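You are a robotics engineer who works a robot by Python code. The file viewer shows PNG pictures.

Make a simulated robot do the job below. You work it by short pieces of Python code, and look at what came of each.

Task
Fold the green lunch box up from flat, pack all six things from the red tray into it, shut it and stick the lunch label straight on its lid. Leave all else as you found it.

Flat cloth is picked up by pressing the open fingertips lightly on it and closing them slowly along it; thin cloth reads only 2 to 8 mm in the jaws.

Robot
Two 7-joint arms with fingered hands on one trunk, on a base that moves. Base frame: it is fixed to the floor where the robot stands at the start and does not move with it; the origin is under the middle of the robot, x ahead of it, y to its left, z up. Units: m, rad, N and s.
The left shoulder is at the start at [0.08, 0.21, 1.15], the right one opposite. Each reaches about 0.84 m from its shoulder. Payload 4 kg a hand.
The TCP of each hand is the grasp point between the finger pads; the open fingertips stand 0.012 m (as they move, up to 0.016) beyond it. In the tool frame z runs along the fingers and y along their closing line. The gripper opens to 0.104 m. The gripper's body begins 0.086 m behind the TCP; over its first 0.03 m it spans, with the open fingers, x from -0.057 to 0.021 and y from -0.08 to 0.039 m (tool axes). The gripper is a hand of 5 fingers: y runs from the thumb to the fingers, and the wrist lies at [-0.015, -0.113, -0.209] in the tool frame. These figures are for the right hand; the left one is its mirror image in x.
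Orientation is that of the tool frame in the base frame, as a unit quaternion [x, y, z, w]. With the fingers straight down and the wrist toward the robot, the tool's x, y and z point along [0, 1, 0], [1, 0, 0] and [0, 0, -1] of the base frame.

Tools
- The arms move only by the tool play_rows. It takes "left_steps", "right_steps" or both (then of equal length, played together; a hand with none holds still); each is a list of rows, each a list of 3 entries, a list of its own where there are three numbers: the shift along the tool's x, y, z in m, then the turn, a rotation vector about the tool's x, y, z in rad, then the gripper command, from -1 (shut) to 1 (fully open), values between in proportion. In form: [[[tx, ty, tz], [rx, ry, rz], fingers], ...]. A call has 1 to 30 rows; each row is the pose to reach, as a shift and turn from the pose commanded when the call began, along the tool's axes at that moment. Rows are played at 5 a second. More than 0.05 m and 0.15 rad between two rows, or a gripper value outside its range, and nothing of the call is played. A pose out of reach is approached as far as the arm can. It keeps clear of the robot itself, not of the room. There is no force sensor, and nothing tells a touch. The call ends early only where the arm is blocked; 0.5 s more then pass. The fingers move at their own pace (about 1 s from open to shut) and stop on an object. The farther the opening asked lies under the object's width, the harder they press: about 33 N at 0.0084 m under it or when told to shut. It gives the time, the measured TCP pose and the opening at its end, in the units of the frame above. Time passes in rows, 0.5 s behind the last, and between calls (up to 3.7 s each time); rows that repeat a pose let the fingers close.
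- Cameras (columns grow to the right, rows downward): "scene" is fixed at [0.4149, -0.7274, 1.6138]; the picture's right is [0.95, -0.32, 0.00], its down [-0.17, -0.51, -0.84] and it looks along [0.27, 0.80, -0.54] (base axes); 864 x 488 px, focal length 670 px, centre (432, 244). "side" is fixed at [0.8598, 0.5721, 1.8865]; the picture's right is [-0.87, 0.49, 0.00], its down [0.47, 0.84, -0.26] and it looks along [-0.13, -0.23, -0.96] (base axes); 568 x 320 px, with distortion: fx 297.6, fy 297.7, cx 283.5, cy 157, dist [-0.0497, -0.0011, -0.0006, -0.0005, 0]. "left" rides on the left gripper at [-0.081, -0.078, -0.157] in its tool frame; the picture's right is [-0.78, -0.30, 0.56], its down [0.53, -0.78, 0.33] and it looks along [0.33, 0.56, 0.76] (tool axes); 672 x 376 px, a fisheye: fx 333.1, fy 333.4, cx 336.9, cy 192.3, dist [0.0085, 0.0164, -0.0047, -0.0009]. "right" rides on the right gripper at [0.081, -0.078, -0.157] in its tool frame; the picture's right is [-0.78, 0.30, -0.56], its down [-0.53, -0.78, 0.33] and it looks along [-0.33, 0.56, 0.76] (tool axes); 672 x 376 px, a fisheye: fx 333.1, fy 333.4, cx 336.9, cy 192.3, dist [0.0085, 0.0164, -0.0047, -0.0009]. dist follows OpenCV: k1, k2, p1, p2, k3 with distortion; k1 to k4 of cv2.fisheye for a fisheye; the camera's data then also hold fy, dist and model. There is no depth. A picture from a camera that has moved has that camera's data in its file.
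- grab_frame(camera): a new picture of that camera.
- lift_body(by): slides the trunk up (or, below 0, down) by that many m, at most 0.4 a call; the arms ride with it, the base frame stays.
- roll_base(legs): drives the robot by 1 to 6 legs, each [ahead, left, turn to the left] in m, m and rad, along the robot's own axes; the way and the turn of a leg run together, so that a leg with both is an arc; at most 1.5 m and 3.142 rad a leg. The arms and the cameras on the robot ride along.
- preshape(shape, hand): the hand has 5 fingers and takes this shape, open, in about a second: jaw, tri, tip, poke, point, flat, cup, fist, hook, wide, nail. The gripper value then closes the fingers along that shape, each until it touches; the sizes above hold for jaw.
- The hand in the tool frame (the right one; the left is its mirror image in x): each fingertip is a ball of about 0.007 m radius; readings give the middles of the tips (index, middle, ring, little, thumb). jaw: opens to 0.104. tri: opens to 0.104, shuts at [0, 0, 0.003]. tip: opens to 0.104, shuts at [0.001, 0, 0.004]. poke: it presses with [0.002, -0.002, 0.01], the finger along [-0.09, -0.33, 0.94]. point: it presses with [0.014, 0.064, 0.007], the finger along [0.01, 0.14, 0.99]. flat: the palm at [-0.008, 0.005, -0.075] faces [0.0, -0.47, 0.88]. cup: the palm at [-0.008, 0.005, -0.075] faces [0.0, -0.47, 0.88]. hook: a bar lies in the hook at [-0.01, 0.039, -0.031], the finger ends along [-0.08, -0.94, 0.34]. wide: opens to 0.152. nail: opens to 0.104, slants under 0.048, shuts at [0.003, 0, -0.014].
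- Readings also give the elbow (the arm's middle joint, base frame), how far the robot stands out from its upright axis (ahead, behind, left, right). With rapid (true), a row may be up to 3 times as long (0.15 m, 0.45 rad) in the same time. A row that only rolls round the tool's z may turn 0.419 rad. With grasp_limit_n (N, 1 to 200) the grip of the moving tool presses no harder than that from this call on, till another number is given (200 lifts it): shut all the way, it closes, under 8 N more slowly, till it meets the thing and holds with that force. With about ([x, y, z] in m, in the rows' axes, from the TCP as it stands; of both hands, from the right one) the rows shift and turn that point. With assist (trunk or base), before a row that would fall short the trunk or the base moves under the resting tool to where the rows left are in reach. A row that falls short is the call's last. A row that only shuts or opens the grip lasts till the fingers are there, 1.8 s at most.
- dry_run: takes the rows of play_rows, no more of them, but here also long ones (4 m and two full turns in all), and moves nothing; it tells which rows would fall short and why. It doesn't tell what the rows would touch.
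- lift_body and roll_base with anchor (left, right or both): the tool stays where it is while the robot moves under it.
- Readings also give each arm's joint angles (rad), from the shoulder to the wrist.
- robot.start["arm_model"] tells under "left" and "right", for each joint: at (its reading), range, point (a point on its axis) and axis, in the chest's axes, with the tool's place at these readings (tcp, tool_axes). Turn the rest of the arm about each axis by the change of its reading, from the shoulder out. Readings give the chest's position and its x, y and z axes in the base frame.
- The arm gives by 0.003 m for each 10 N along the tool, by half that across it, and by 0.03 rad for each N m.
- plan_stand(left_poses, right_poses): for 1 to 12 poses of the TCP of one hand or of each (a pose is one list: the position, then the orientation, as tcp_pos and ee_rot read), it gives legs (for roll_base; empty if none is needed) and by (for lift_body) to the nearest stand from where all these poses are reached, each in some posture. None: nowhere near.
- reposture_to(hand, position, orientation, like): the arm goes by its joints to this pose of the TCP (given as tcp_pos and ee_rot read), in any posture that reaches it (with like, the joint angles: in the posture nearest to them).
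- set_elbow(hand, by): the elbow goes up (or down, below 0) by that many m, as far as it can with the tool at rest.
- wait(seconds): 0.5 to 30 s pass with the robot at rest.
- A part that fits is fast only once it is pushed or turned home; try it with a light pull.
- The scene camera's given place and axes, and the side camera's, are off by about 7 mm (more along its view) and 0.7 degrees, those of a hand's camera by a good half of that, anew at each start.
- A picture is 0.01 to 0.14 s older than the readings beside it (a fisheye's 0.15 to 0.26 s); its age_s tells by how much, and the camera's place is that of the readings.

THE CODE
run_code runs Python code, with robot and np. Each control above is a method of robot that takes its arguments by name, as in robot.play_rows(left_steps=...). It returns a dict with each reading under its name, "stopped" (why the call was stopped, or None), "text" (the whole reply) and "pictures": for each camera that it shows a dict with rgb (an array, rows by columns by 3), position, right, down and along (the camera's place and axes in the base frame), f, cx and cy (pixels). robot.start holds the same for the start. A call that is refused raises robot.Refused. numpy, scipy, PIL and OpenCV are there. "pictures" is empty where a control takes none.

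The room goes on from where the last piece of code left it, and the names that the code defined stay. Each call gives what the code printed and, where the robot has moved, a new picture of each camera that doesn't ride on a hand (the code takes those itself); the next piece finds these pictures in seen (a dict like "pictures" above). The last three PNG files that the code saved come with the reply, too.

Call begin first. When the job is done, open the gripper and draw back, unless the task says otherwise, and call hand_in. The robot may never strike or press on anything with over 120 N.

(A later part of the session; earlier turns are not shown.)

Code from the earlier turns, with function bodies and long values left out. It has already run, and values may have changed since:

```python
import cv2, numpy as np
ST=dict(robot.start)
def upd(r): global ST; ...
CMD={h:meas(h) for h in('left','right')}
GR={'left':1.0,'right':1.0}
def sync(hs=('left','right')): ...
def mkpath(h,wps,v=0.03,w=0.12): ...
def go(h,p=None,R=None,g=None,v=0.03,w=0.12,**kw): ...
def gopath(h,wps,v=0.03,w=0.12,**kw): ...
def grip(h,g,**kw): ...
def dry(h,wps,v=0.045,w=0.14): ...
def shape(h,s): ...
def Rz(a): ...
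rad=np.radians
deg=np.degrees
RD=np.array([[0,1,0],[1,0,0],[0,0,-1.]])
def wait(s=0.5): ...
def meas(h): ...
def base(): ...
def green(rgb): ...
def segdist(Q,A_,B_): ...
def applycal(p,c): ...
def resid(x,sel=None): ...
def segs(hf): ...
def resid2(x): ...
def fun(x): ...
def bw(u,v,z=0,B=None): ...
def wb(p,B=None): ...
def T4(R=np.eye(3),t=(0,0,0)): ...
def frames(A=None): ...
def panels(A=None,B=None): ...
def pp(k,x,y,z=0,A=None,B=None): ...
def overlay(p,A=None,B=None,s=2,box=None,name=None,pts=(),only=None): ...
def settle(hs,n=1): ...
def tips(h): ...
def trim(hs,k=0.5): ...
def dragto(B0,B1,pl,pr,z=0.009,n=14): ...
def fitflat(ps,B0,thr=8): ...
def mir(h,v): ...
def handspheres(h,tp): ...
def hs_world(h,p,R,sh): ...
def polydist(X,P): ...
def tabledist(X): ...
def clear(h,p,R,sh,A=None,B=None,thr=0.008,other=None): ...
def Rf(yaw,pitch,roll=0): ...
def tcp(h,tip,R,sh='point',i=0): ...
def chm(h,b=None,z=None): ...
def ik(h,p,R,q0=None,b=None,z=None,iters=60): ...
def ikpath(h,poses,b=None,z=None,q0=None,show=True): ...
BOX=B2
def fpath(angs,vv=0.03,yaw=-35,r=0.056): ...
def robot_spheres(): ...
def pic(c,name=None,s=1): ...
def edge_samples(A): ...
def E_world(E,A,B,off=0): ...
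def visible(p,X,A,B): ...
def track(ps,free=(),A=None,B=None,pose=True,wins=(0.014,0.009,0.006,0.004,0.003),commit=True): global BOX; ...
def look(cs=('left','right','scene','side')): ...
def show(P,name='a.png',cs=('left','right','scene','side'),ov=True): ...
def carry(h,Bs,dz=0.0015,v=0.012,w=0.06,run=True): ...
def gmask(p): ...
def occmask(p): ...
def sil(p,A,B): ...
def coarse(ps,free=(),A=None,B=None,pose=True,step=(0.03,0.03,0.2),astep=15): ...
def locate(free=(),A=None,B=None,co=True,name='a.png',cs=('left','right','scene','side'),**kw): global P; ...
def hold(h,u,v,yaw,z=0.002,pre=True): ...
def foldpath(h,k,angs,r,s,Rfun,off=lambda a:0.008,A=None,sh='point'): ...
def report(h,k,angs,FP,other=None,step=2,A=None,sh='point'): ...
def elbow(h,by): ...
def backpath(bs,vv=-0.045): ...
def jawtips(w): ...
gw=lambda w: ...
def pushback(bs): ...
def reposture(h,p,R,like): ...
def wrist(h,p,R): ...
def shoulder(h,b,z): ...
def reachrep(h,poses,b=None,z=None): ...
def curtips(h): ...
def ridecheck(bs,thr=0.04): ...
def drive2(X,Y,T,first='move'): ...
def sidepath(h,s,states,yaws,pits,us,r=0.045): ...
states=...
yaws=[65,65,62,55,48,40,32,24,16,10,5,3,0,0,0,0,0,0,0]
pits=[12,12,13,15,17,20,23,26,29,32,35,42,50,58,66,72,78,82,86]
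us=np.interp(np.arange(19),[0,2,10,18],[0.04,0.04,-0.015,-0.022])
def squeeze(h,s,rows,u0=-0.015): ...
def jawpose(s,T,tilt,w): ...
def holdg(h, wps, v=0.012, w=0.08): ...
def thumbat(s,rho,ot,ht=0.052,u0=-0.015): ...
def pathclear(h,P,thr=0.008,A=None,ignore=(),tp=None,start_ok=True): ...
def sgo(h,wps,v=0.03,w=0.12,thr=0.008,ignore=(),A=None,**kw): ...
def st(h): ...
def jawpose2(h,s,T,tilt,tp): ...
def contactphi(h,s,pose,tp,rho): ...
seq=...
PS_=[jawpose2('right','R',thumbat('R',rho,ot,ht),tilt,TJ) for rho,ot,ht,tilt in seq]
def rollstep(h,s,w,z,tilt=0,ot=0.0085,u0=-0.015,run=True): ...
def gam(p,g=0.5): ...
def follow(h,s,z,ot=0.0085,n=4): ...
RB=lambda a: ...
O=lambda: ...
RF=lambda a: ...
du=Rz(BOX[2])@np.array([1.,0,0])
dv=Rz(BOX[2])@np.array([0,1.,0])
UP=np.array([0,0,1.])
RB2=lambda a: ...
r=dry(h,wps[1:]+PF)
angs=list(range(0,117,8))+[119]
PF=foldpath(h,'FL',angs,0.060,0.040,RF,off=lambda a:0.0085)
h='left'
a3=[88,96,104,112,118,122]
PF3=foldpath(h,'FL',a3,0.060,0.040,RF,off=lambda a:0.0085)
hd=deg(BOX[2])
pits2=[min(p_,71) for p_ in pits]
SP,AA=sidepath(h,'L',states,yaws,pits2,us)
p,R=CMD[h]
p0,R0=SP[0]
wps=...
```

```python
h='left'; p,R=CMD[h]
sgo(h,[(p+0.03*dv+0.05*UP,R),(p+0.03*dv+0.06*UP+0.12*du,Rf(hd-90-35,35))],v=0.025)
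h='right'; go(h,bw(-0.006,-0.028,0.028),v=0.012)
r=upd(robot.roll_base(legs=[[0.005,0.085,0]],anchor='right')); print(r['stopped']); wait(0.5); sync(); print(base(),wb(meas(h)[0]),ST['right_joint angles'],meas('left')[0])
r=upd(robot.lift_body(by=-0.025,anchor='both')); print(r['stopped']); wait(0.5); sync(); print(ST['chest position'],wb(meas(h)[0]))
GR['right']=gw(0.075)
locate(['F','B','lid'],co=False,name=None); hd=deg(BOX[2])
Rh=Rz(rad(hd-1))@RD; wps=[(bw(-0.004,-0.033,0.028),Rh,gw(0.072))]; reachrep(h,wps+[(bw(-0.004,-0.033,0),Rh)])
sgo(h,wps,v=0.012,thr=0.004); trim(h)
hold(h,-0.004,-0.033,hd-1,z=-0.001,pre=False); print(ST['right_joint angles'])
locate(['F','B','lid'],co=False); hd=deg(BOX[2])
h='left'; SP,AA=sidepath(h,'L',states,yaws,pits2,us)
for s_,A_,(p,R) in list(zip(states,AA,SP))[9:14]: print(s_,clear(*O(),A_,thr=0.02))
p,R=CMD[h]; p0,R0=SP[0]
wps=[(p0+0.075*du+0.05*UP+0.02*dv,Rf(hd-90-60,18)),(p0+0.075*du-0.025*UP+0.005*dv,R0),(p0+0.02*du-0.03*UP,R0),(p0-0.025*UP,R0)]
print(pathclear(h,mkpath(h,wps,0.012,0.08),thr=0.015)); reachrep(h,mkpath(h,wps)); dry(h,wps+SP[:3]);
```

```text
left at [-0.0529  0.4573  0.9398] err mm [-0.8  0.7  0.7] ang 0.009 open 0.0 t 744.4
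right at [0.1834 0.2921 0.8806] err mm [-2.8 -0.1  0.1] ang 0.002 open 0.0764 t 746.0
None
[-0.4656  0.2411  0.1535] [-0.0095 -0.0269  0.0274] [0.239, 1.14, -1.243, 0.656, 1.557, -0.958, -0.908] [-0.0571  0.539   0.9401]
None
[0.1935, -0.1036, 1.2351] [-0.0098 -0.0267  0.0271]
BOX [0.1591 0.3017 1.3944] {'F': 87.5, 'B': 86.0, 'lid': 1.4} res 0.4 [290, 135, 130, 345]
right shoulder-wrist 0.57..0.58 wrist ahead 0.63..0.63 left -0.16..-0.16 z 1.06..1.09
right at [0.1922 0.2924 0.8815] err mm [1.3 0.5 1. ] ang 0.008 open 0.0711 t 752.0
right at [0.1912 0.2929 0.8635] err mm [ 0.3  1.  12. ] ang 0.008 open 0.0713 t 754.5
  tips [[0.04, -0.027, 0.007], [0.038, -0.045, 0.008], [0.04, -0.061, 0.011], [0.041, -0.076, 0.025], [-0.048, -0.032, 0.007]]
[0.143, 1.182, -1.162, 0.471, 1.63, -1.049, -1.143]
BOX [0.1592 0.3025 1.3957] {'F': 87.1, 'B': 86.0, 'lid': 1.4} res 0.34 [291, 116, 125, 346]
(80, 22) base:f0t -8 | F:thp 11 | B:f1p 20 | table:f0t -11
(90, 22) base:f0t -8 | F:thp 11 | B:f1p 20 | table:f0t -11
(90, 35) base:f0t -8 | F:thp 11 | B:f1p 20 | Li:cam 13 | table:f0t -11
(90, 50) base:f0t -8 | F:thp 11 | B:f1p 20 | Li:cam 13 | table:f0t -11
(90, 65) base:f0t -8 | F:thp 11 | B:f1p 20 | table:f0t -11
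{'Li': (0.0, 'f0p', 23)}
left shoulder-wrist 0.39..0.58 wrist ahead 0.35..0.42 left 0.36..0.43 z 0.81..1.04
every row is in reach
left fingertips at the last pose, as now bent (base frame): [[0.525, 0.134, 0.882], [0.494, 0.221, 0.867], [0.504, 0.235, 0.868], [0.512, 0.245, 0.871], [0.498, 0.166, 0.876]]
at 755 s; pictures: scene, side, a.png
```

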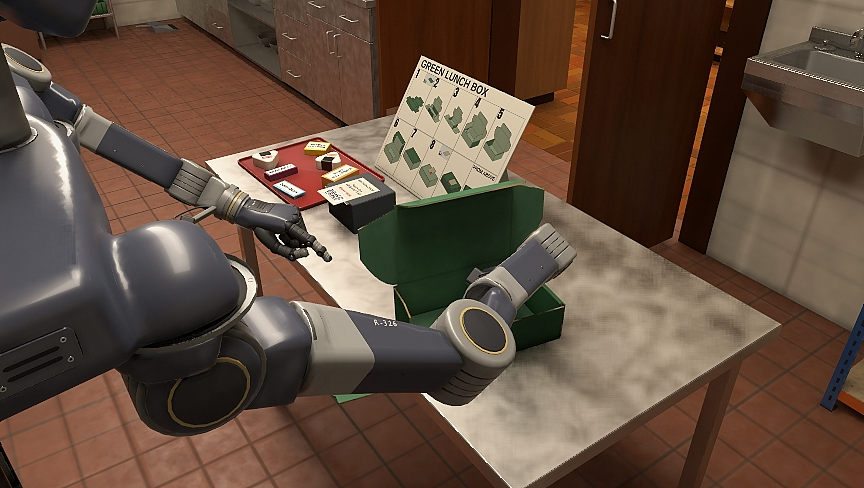

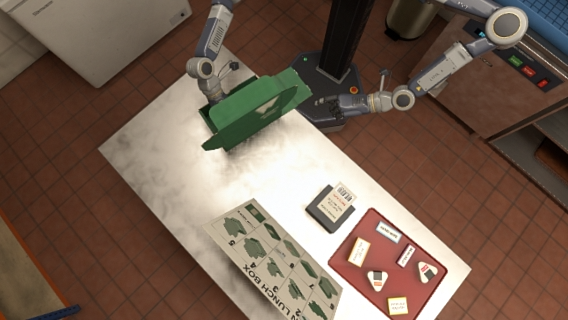

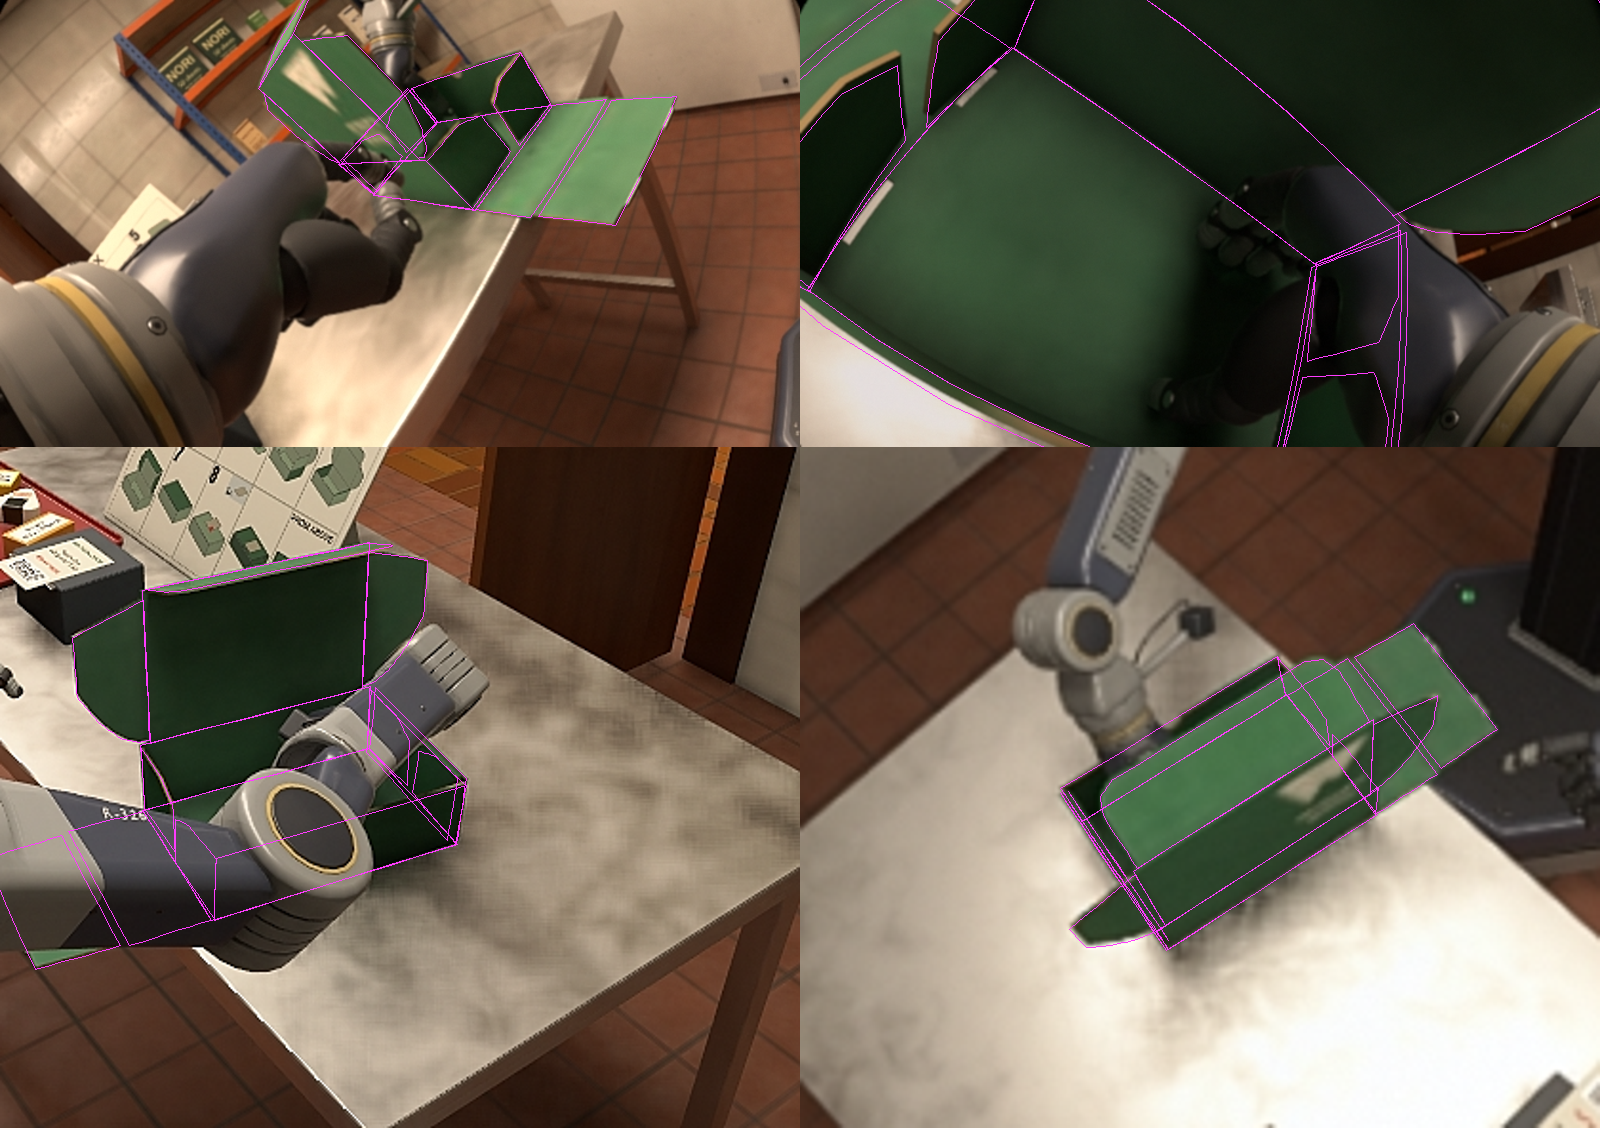

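```python
h='left'
wps[-1]=(p0-0.032*UP,R0); wps[-2]=(p0+0.03*du-0.032*UP,R0)
sgo(h,wps,v=0.025,thr=0.004); trim(h); st(h); print(ST['left_joint angles'],ST['chest position'])
r=dry(h,SP[:11]); assert 'every row is in reach' in r['text']
gopath(h,SP[:7],v=0.014,w=0.08); st(h); st('right')
locate(['L','Li'],A={'L':48,'Li':24},co=False); print(ST['left_joint angles'])
```

```text
left at [-0.0777  0.4276  0.7615] err mm [-2.7 -0.5  0.6] ang 0.005 open 0.0 t 758.2
  open 0.0 tips [[0.038, 0.25, -0.042], [0.129, 0.266, -0.059], [0.141, 0.255, -0.058], [0.15, 0.246, -0.055], [0.074, 0.271, -0.049]] err [-2.1 -1.   0.9]
[0.876, 0.84, -2.166, 0.691, -0.016, 1.382, 0.665] [0.192, -0.1054, 1.2332]
every row is in reach
left fingertips at the last pose, as now bent (base frame): [[0.665, 0.094, 0.979], [0.577, 0.115, 0.998], [0.571, 0.131, 1.002], [0.569, 0.143, 1.005], [0.625, 0.089, 0.988]]
left at [-0.0579  0.3937  0.9179] err mm [-0.6  1.7  2.2] ang 0.004 open 0.0 t 762.9
  open 0.0 tips [[0.014, 0.195, 0.105], [0.081, 0.26, 0.105], [0.098, 0.256, 0.108], [0.11, 0.253, 0.111], [0.032, 0.233, 0.106]] err [-0.6  1.7  2.2]
  open 0.0712 tips [[0.04, -0.028, 0.009], [0.038, -0.045, 0.01], [0.041, -0.062, 0.013], [0.042, -0.076, 0.026], [-0.046, -0.032, 0.009]] err [ 0.5  2.5 13.6]
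BOX [0.1591 0.3018 1.392 ] {'L': 52.7, 'Li': 16.3} res 0.43 [140, 123, 141, 348]
[1.417, 1.063, -2.215, 1.899, 0.073, 0.14, 0.731]
at 763 s; pictures: scene, side, a.png
```

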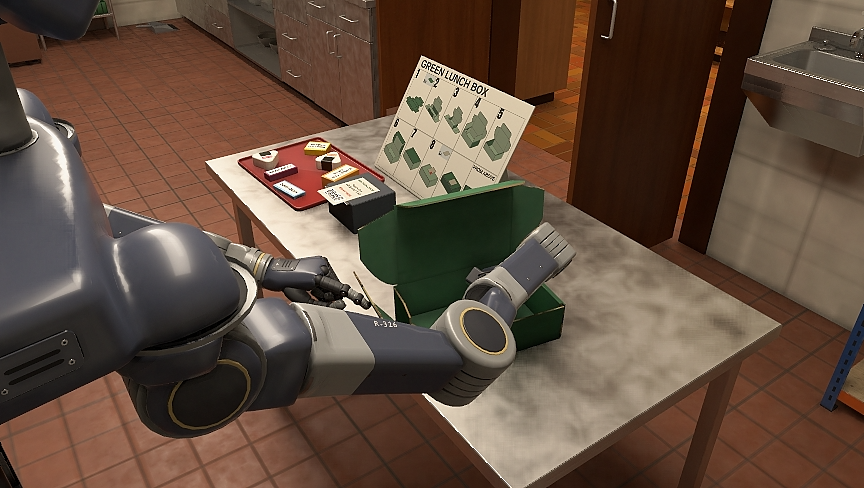

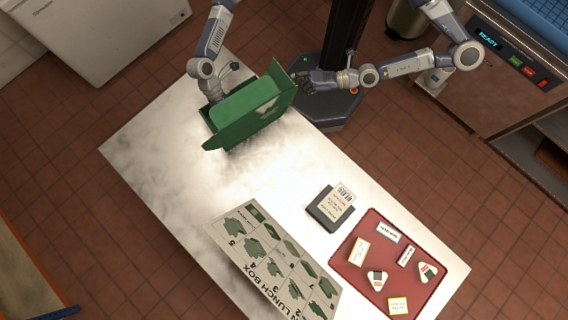

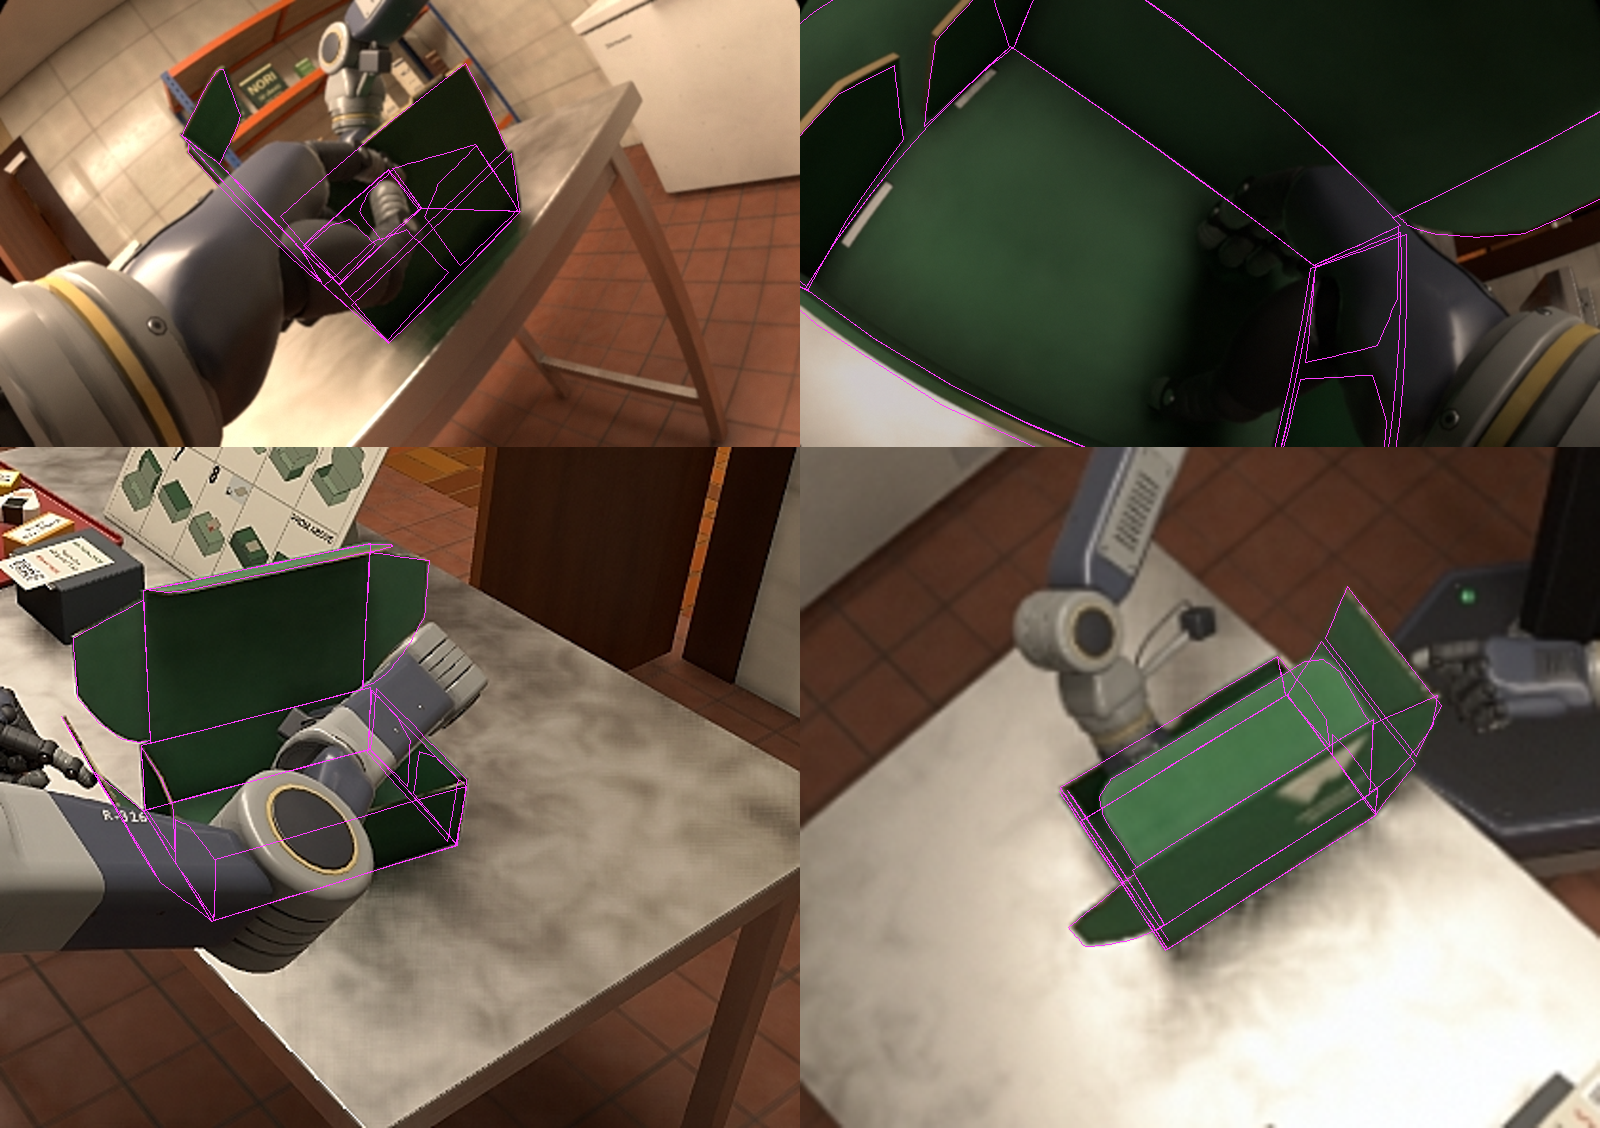

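```python
h='left'; SP,AA=sidepath(h,'L',states,yaws,pits2,us)
r=dry(h,SP[7:]); assert 'every row is in reach' in r['text']
gopath(h,SP[7:13],v=0.014,w=0.08); st(h); st('right')
locate(['L','Li','F','B'],A={'L':89,'Li':50,'FL':90,'BL':90},co=False); print(ST['left_joint angles'])
```

```text
every row is in reach
left fingertips at the last pose, as now bent (base frame): [[0.701, 0.09, 0.914], [0.638, 0.107, 0.98], [0.635, 0.123, 0.987], [0.634, 0.135, 0.991], [0.674, 0.083, 0.945]]
left at [0.0076 0.3269 0.9562] err mm [-1.6  1.1  1.5] ang 0.005 open 0.0957 t 766.3
  open 0.0957 tips [[-0.016, 0.094, 0.117], [0.007, 0.172, 0.158], [0.022, 0.176, 0.163], [0.034, 0.178, 0.167], [-0.02, 0.129, 0.137]] err [-1.6  1.1  1.5]
  open 0.0713 tips [[0.041, -0.028, 0.009], [0.04, -0.045, 0.01], [0.042, -0.061, 0.013], [0.043, -0.076, 0.026], [-0.045, -0.032, 0.009]] err [ 0.5  2.2 13.6]
BOX [0.1585 0.3022 1.3884] {'L': 88.1, 'Li': 52.2, 'F': 89.3, 'B': 86.2} res 0.42 [254, 71, 123, 306]
[0.513, 0.681, -1.33, 1.937, 0.154, -1.356, 0.719]
at 767 s; pictures: scene, side, a.png
```

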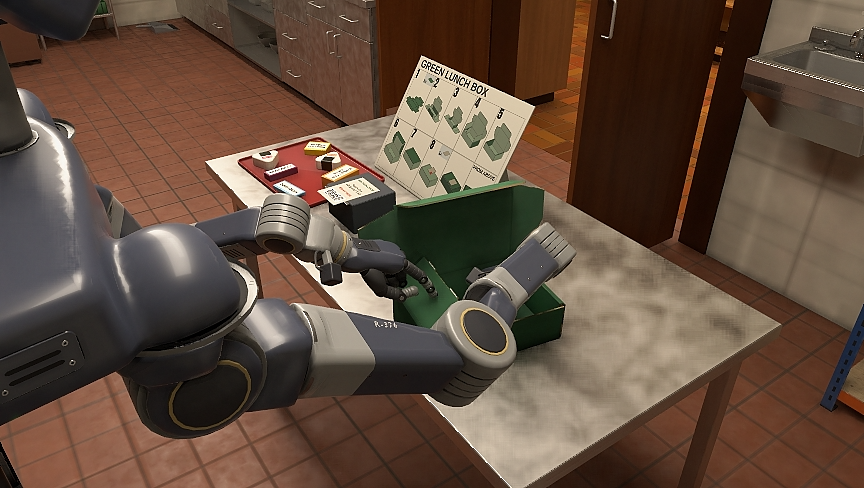

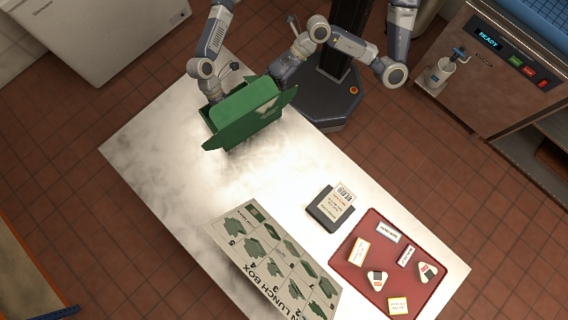

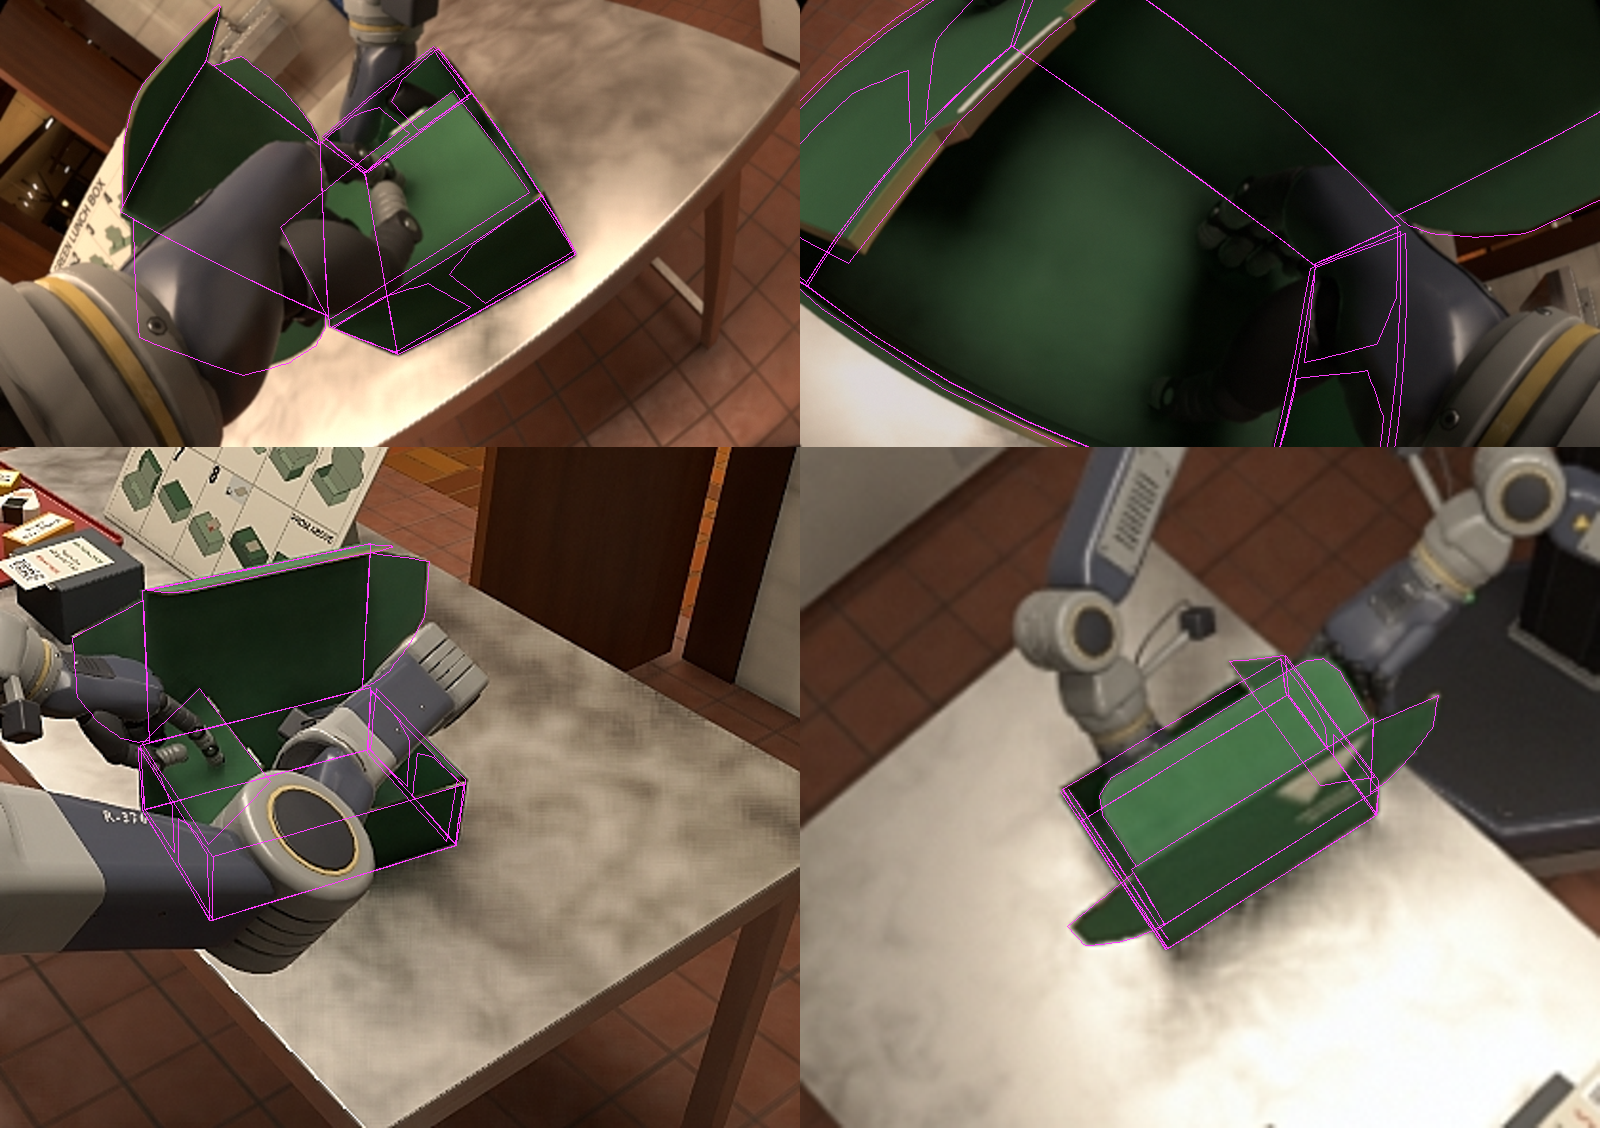

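```python
h='left'; c0=CMD[h]; elbow(h,0.10); sync([h]); print((meas(h)[0]-c0[0])*1000)
SP,AA=sidepath(h,'L',states,yaws,pits2,us)
for s_,A_,(p,R) in list(zip(states,AA,SP))[13:]: print(s_,clear(h,p,R,'point',A_,other=O()))
r=dry(h,SP[13:]); assert 'every row is in reach' in r['text']
gopath(h,SP[13:],v=0.012,w=0.08); st(h); st('right')
locate(['L','Li','F','B'],A={'L':88,'Li':120},co=False); print(ST['left_joint angles'])
```

```text
left elbow [-0.2286  0.6517  1.0974] [0.553, 1.094, -1.646, 1.932, 0.337, -1.255, 1.136]
[0.3568 1.6981 1.2044]
(90, 65) Li:f0t 0
(90, 80) Li:f0t 0
(90, 92) Li:f0t 0
(90, 104) Li:f0t 0
(89, 115) Li:f0t 0
(88, 125) Li:f0t 0
every row is in reach
left fingertips at the last pose, as now bent (base frame): [[0.701, 0.089, 0.912], [0.638, 0.106, 0.979], [0.634, 0.121, 0.985], [0.633, 0.133, 0.989], [0.673, 0.082, 0.943]]
left at [0.0209 0.317  0.9217] err mm [ 0.9 -2.2 -0.3] ang 0.004 open 0.0959 t 770.3
  open 0.0959 tips [[-0.024, 0.076, 0.06], [-0.001, 0.136, 0.126], [0.014, 0.138, 0.133], [0.026, 0.138, 0.137], [-0.028, 0.103, 0.091]] err [ 0.9 -2.2 -0.3]
  open 0.0713 tips [[0.04, -0.028, 0.009], [0.038, -0.046, 0.01], [0.042, -0.062, 0.013], [0.043, -0.077, 0.026], [-0.045, -0.033, 0.009]] err [ 0.6  2.3 13.6]
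BOX [0.1594 0.3028 1.3947] {'L': 87.8, 'Li': 117.1, 'F': 89.3, 'B': 86.4} res 0.39 [193, 84, 100, 307]
[0.347, 1.187, -1.511, 1.593, 0.798, -1.333, 0.932]
at 771 s; pictures: scene, side, a.png
```

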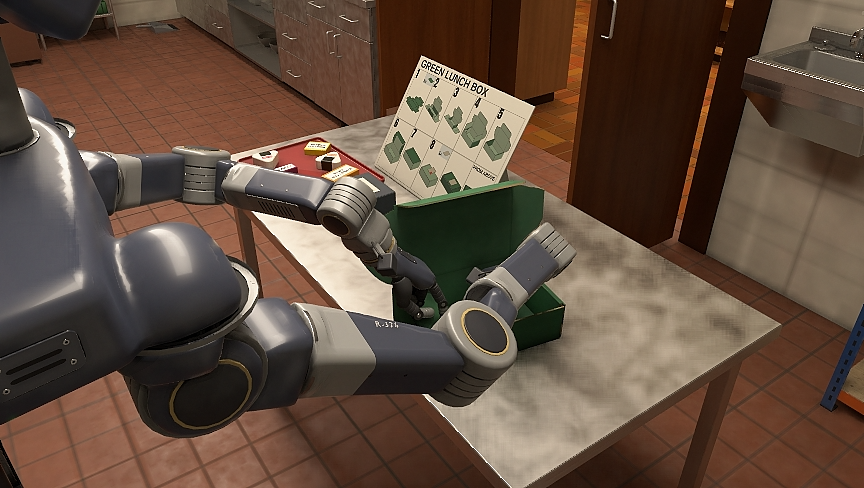

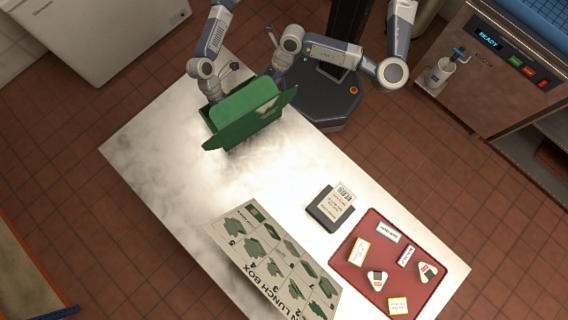

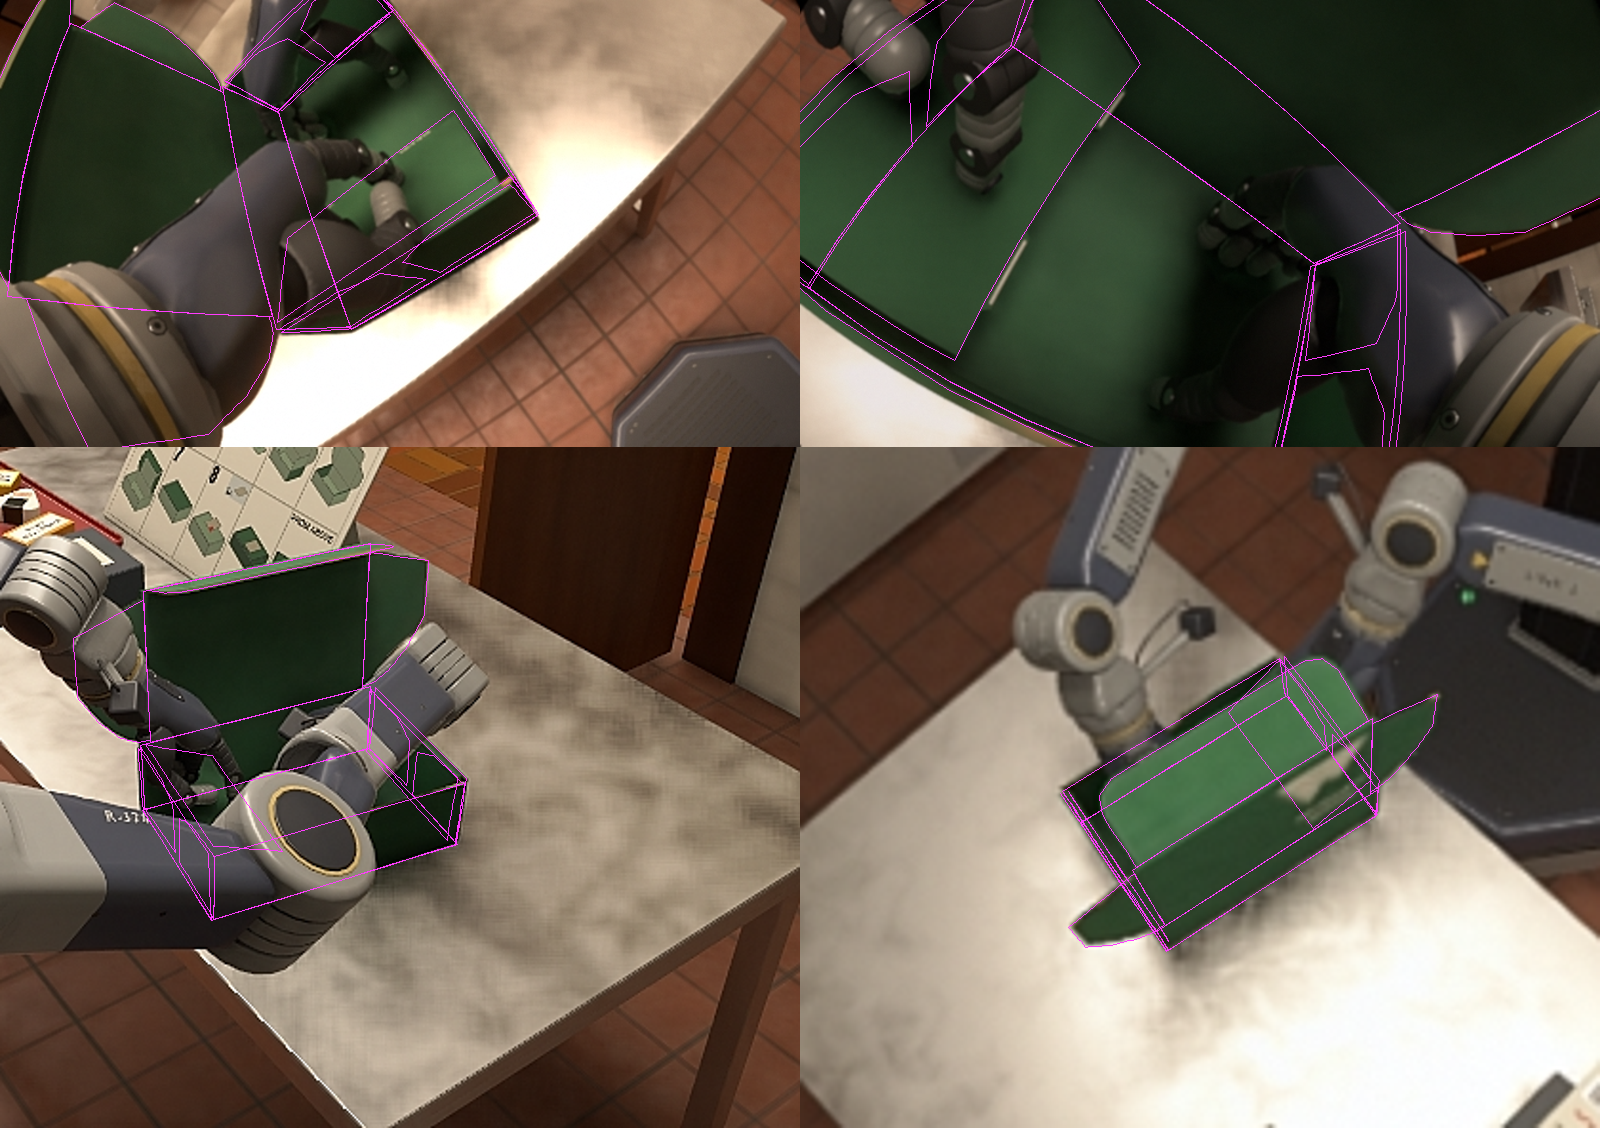

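```python
h='left'; p,R=CMD[h]
go(h,p-0.004*UP+0.001*dv,R,v=0.006); locate(['L','Li'],A={'Li':121},co=False,name=None)
print(seq); print([round(deg(np.arcsin(q[1][2,1])),1) for q in PS_])
gopath(h,SP[-2:12:-1],v=0.02,w=0.1)
p,R=CMD[h]; gopath(h,[(p+0.025*UP+0.03*dv,R),(p+0.04*UP+0.08*dv,Rf(hd-90-15,55))],v=0.025)
locate(['L','Li','F','B'],A={'L':67,'Li':83},co=False); print(ST['left_joint angles'])
```

```text
left at [0.0201 0.3176 0.9181] err mm [ 1.  -1.7  0.1] ang 0.005 open 0.0959 t 771.3
BOX [0.1593 0.3018 1.3977] {'L': 87.1, 'Li': 121.4} res 0.44 [184, 84, 101, 312]
[(67, 0.03, 0.058, 62), (67, 0.011, 0.058, 66), (78, 0.009, 0.058, 55), (90, 0.009, 0.058, 42), (90, 0.009, 0.057, 32), (90, 0.009, 0.056, 22), (90, 0.009, 0.054, 12), (90, 0.009, 0.052, 2), (90, 0.009, 0.05, -6)]
[np.float64(62.0), np.float64(66.0), np.float64(55.0), np.float64(42.0), np.float64(32.0), np.float64(22.0), np.float64(12.0), np.float64(2.0), np.float64(-6.0)]
left at [0.0146 0.3222 0.9545] err mm [-1.3 -2.2  0.3] ang 0.001 open 0.0959 t 773.4
left at [-0.0643  0.3367  0.9921] err mm [-1.5 -2.1 -2.1] ang 0.004 open 0.0959 t 774.9
BOX [0.1582 0.3018 1.3886] {'L': 65.8, 'Li': 80.1, 'F': 88.2, 'B': 86.1} res 0.43 [200, 115, 127, 318]
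[0.731, 1.203, -1.597, 2.166, 0.682, -1.227, 0.864]
at 775 s; pictures: scene, side, a.png
```

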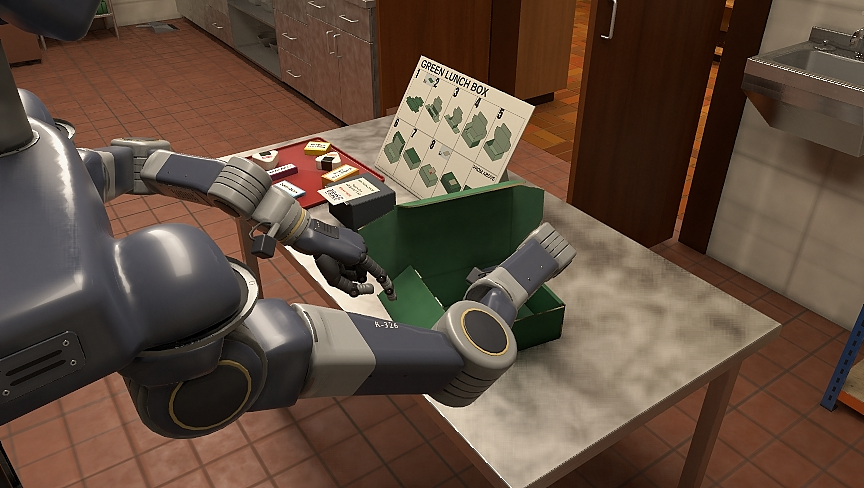

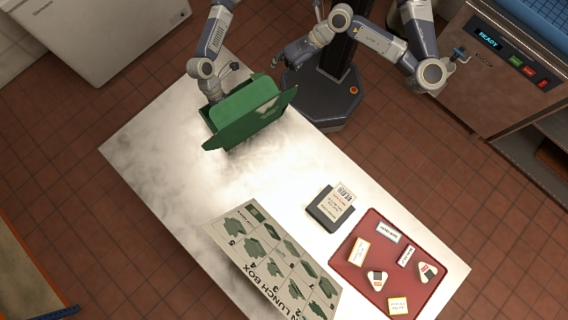

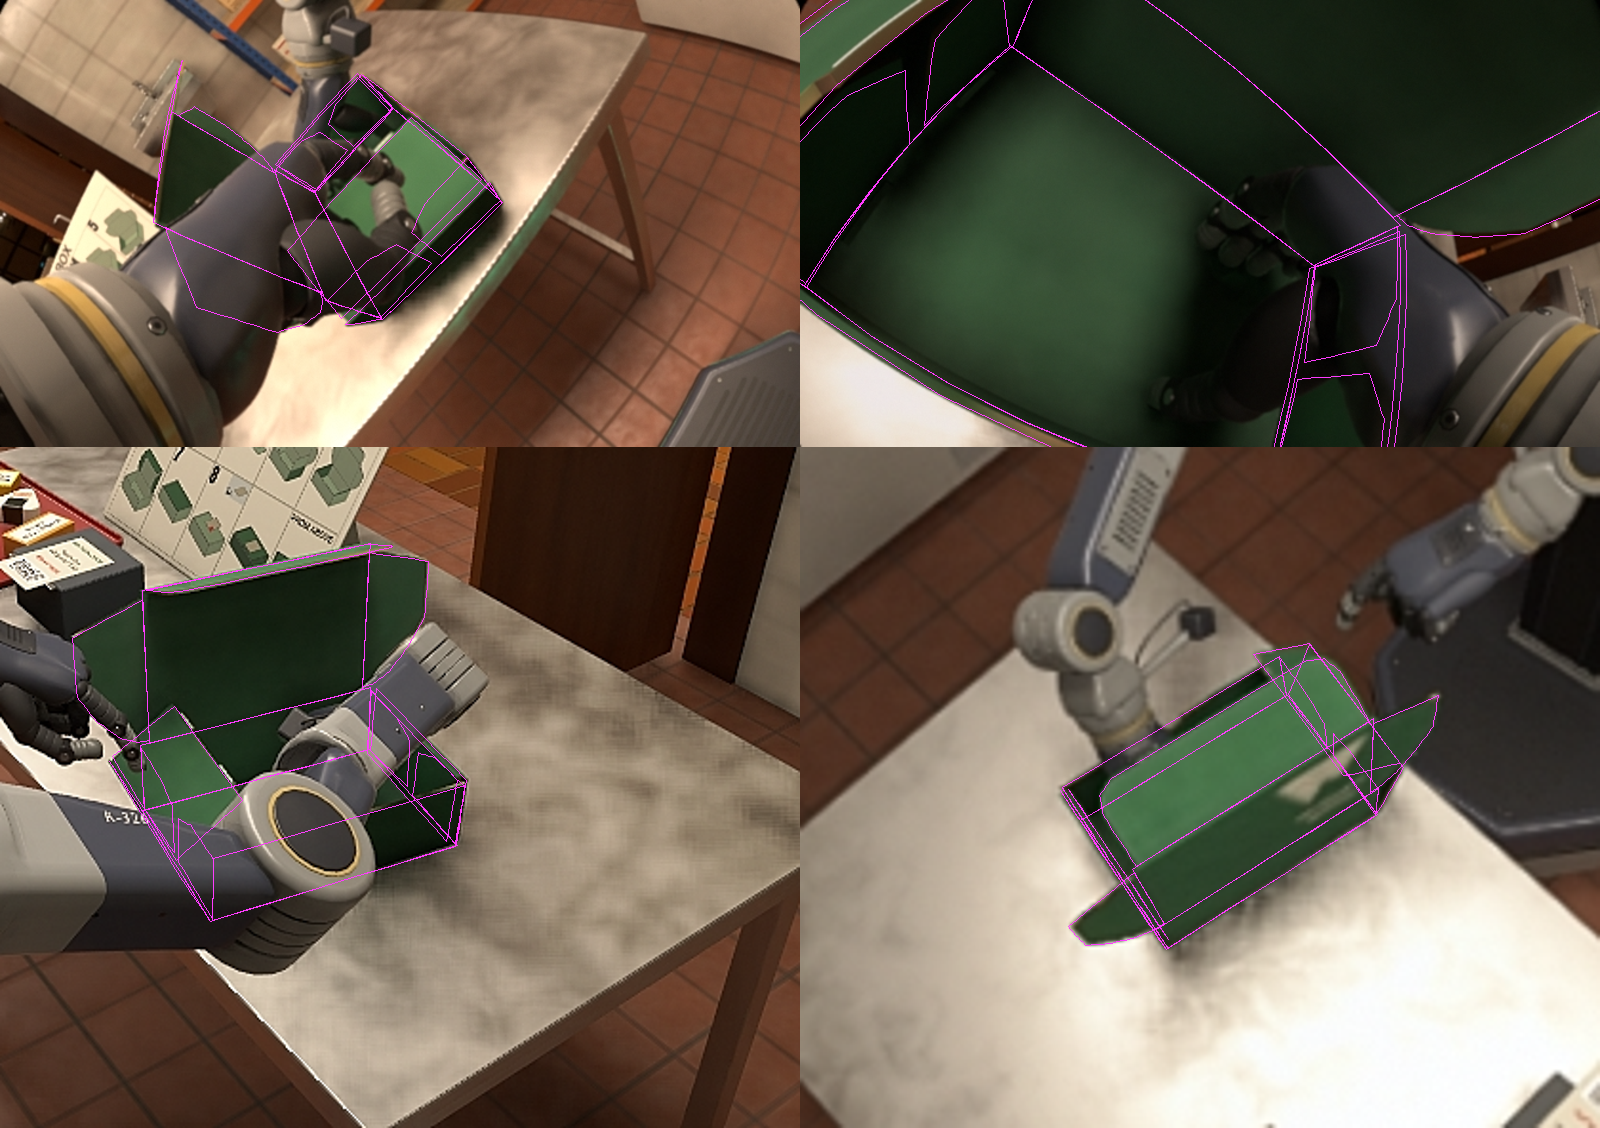

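```python
h='left'; print(clear(h,*CMD[h],'jaw',thr=0.03))
shape(h,'jaw'); grip(h,gw(0.05)); wait(0.6); TJL=curtips(h); print(np.round(TJL,4))
seqL=[(66,0.03,0.058,62),(66,0.011,0.058,66)]+seq[2:8]
PL=[jawpose2(h,'L',thumbat('L',rho,ot,ht),tilt,TJL) for rho,ot,ht,tilt in seqL]
for q,p in zip(seqL,PL):
    c=contactphi(h,'L',p,TJL,q[0]); print(q,np.round(wb(p[0]),4),c,clear(h,p[0],p[1],TJL,{'L':q[0],'Li':max(c[0],80)},other=O()))
p0,R0,_=PL[0]; wps=[(p0+0.05*dv+0.03*UP,R0),(p0,R0)]
print(pathclear(h,mkpath(h,wps,0.012,0.08),thr=0.012)); reachrep(h,mkpath(h,wps+PL)); dry(h,wps+PL);
```

```text
left jaw [[-0.0061, 0.0539, 0.0039], [0.0104, 0.0569, 0.0044], [0.0258, 0.0494, 0.0017], [0.0445, 0.0478, -0.0144], [-0.0009, -0.0575, 0.0027]] 0.0955
left at [-0.0648  0.3364  0.9916] err mm [-2.  -2.4 -2.6] ang 0.003 open 0.0496 t 777.8
[[ 0.0062  0.0318  0.0036]
 [-0.0107  0.0318  0.0028]
 [-0.0262  0.0336 -0.0001]
 [-0.0422  0.0346 -0.0121]
 [ 0.0004 -0.0335  0.0025]]
(66, 0.03, 0.058, 62) [-0.0146  0.1595  0.0715] (66, 0.024, 'f0t') Li:f0t 7
(66, 0.011, 0.058, 66) [-0.0146  0.1443  0.0801] (70, 0.039, 'f0t') L:tht 3 | Li:f0t 7
(78, 0.009, 0.058, 55) [-0.0146  0.1257  0.0837] (70, 0.041, 'f0t') L:tht 1 | Li:f0t 8
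(90, 0.009, 0.058, 42) [-0.0146  0.1078  0.0823] (72, 0.041, 'f0t') FL:tht 3 | L:tht 1 | Li:f0t 7
(90, 0.009, 0.057, 32) [-0.0146  0.1039  0.0769] (86, 0.043, 'f0t') FL:tht 3 | L:tht 1 | Li:f0t 1
(90, 0.009, 0.056, 22) [-0.0146  0.1009  0.0709] (100, 0.046, 'f0t') FL:tht 3 | L:tht 1 | Li:f0t 1
(90, 0.009, 0.054, 12) [-0.0146  0.0988  0.0634] (114, 0.05, 'f0t') FL:tht 3 | L:tht 1 | Li:f0t 2
(90, 0.009, 0.052, 2) [-0.0146  0.0976  0.0557] (124, 0.055, 'f0t') FL:tht 3 | L:tht 1 | Li:f0t 0
{'Li': (0.004, 'f1t', 18)}
left shoulder-wrist 0.22..0.40 wrist ahead 0.20..0.42 left 0.04..0.13 z 0.91..1.17
every row is in reach
left fingertips at the last pose, as now bent (base frame): [[0.711, 0.091, 0.905], [0.709, 0.108, 0.905], [0.708, 0.124, 0.909], [0.709, 0.139, 0.921], [0.645, 0.091, 0.903]]
at 778 s; pictures: scene, side
```

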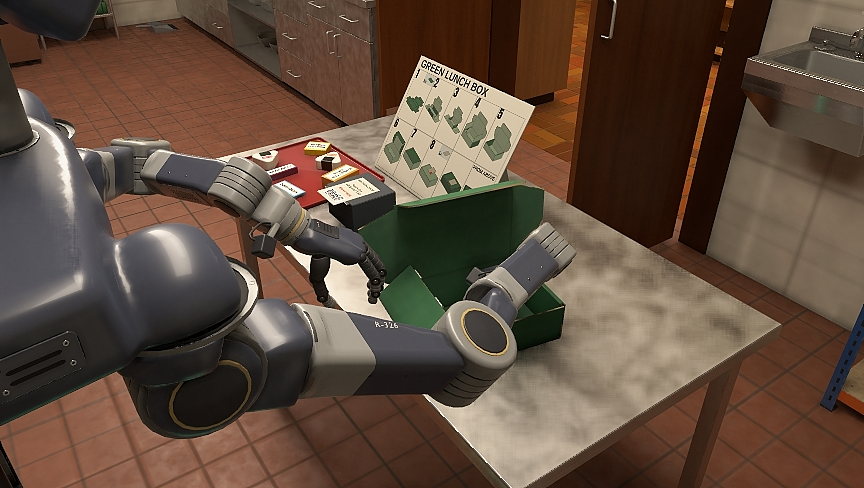

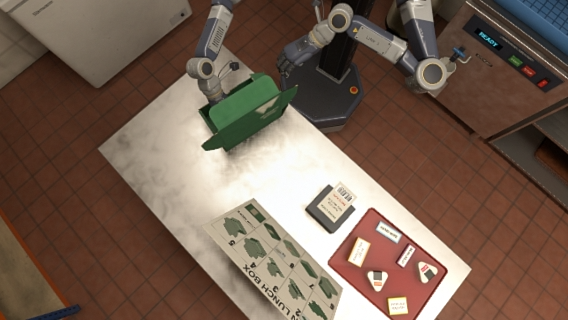

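```python
h='left'
pm,Rm,_=jawpose2(h,'L',thumbat('L',66,0.042,0.085),42,TJL)
wps=[(pm,Rm),(p0+0.002*UP,R0)]
print(pathclear(h,mkpath(h,wps,0.012,0.08),thr=0.012)); reachrep(h,mkpath(h,wps+PL)); r=dry(h,wps+PL); assert 'every row is in reach' in r['text']
sgo(h,wps,v=0.02,thr=0.002); trim(h); st(h); print(ST['left_joint angles'])
locate(['L','Li'],co=False)
```

```text
{'Li': (0.005, 'f1t', 14)}
left shoulder-wrist 0.24..0.40 wrist ahead 0.25..0.42 left 0.04..0.12 z 0.91..1.16
every row is in reach
left fingertips at the last pose, as now bent (base frame): [[0.711, 0.091, 0.905], [0.709, 0.108, 0.905], [0.708, 0.124, 0.909], [0.709, 0.139, 0.921], [0.645, 0.091, 0.903]]
left at [-0.0018  0.3153  0.9261] err mm [-0.6 -1.1  0.1] ang 0.005 open 0.0501 t 781.2
  open 0.0501 tips [[-0.022, 0.142, 0.1], [-0.005, 0.142, 0.1], [0.011, 0.144, 0.103], [0.027, 0.154, 0.11], [-0.016, 0.174, 0.043]] err [-0.5 -0.7  0.1]
[1.038, 0.588, -2.307, 1.679, -1.52, -0.986, 2.028]
BOX [0.1592 0.3026 1.3951] {'L': 66.2, 'Li': 76.7} res 0.31 [200, 113, 133, 320]
at 783 s; pictures: scene, side, a.png
```

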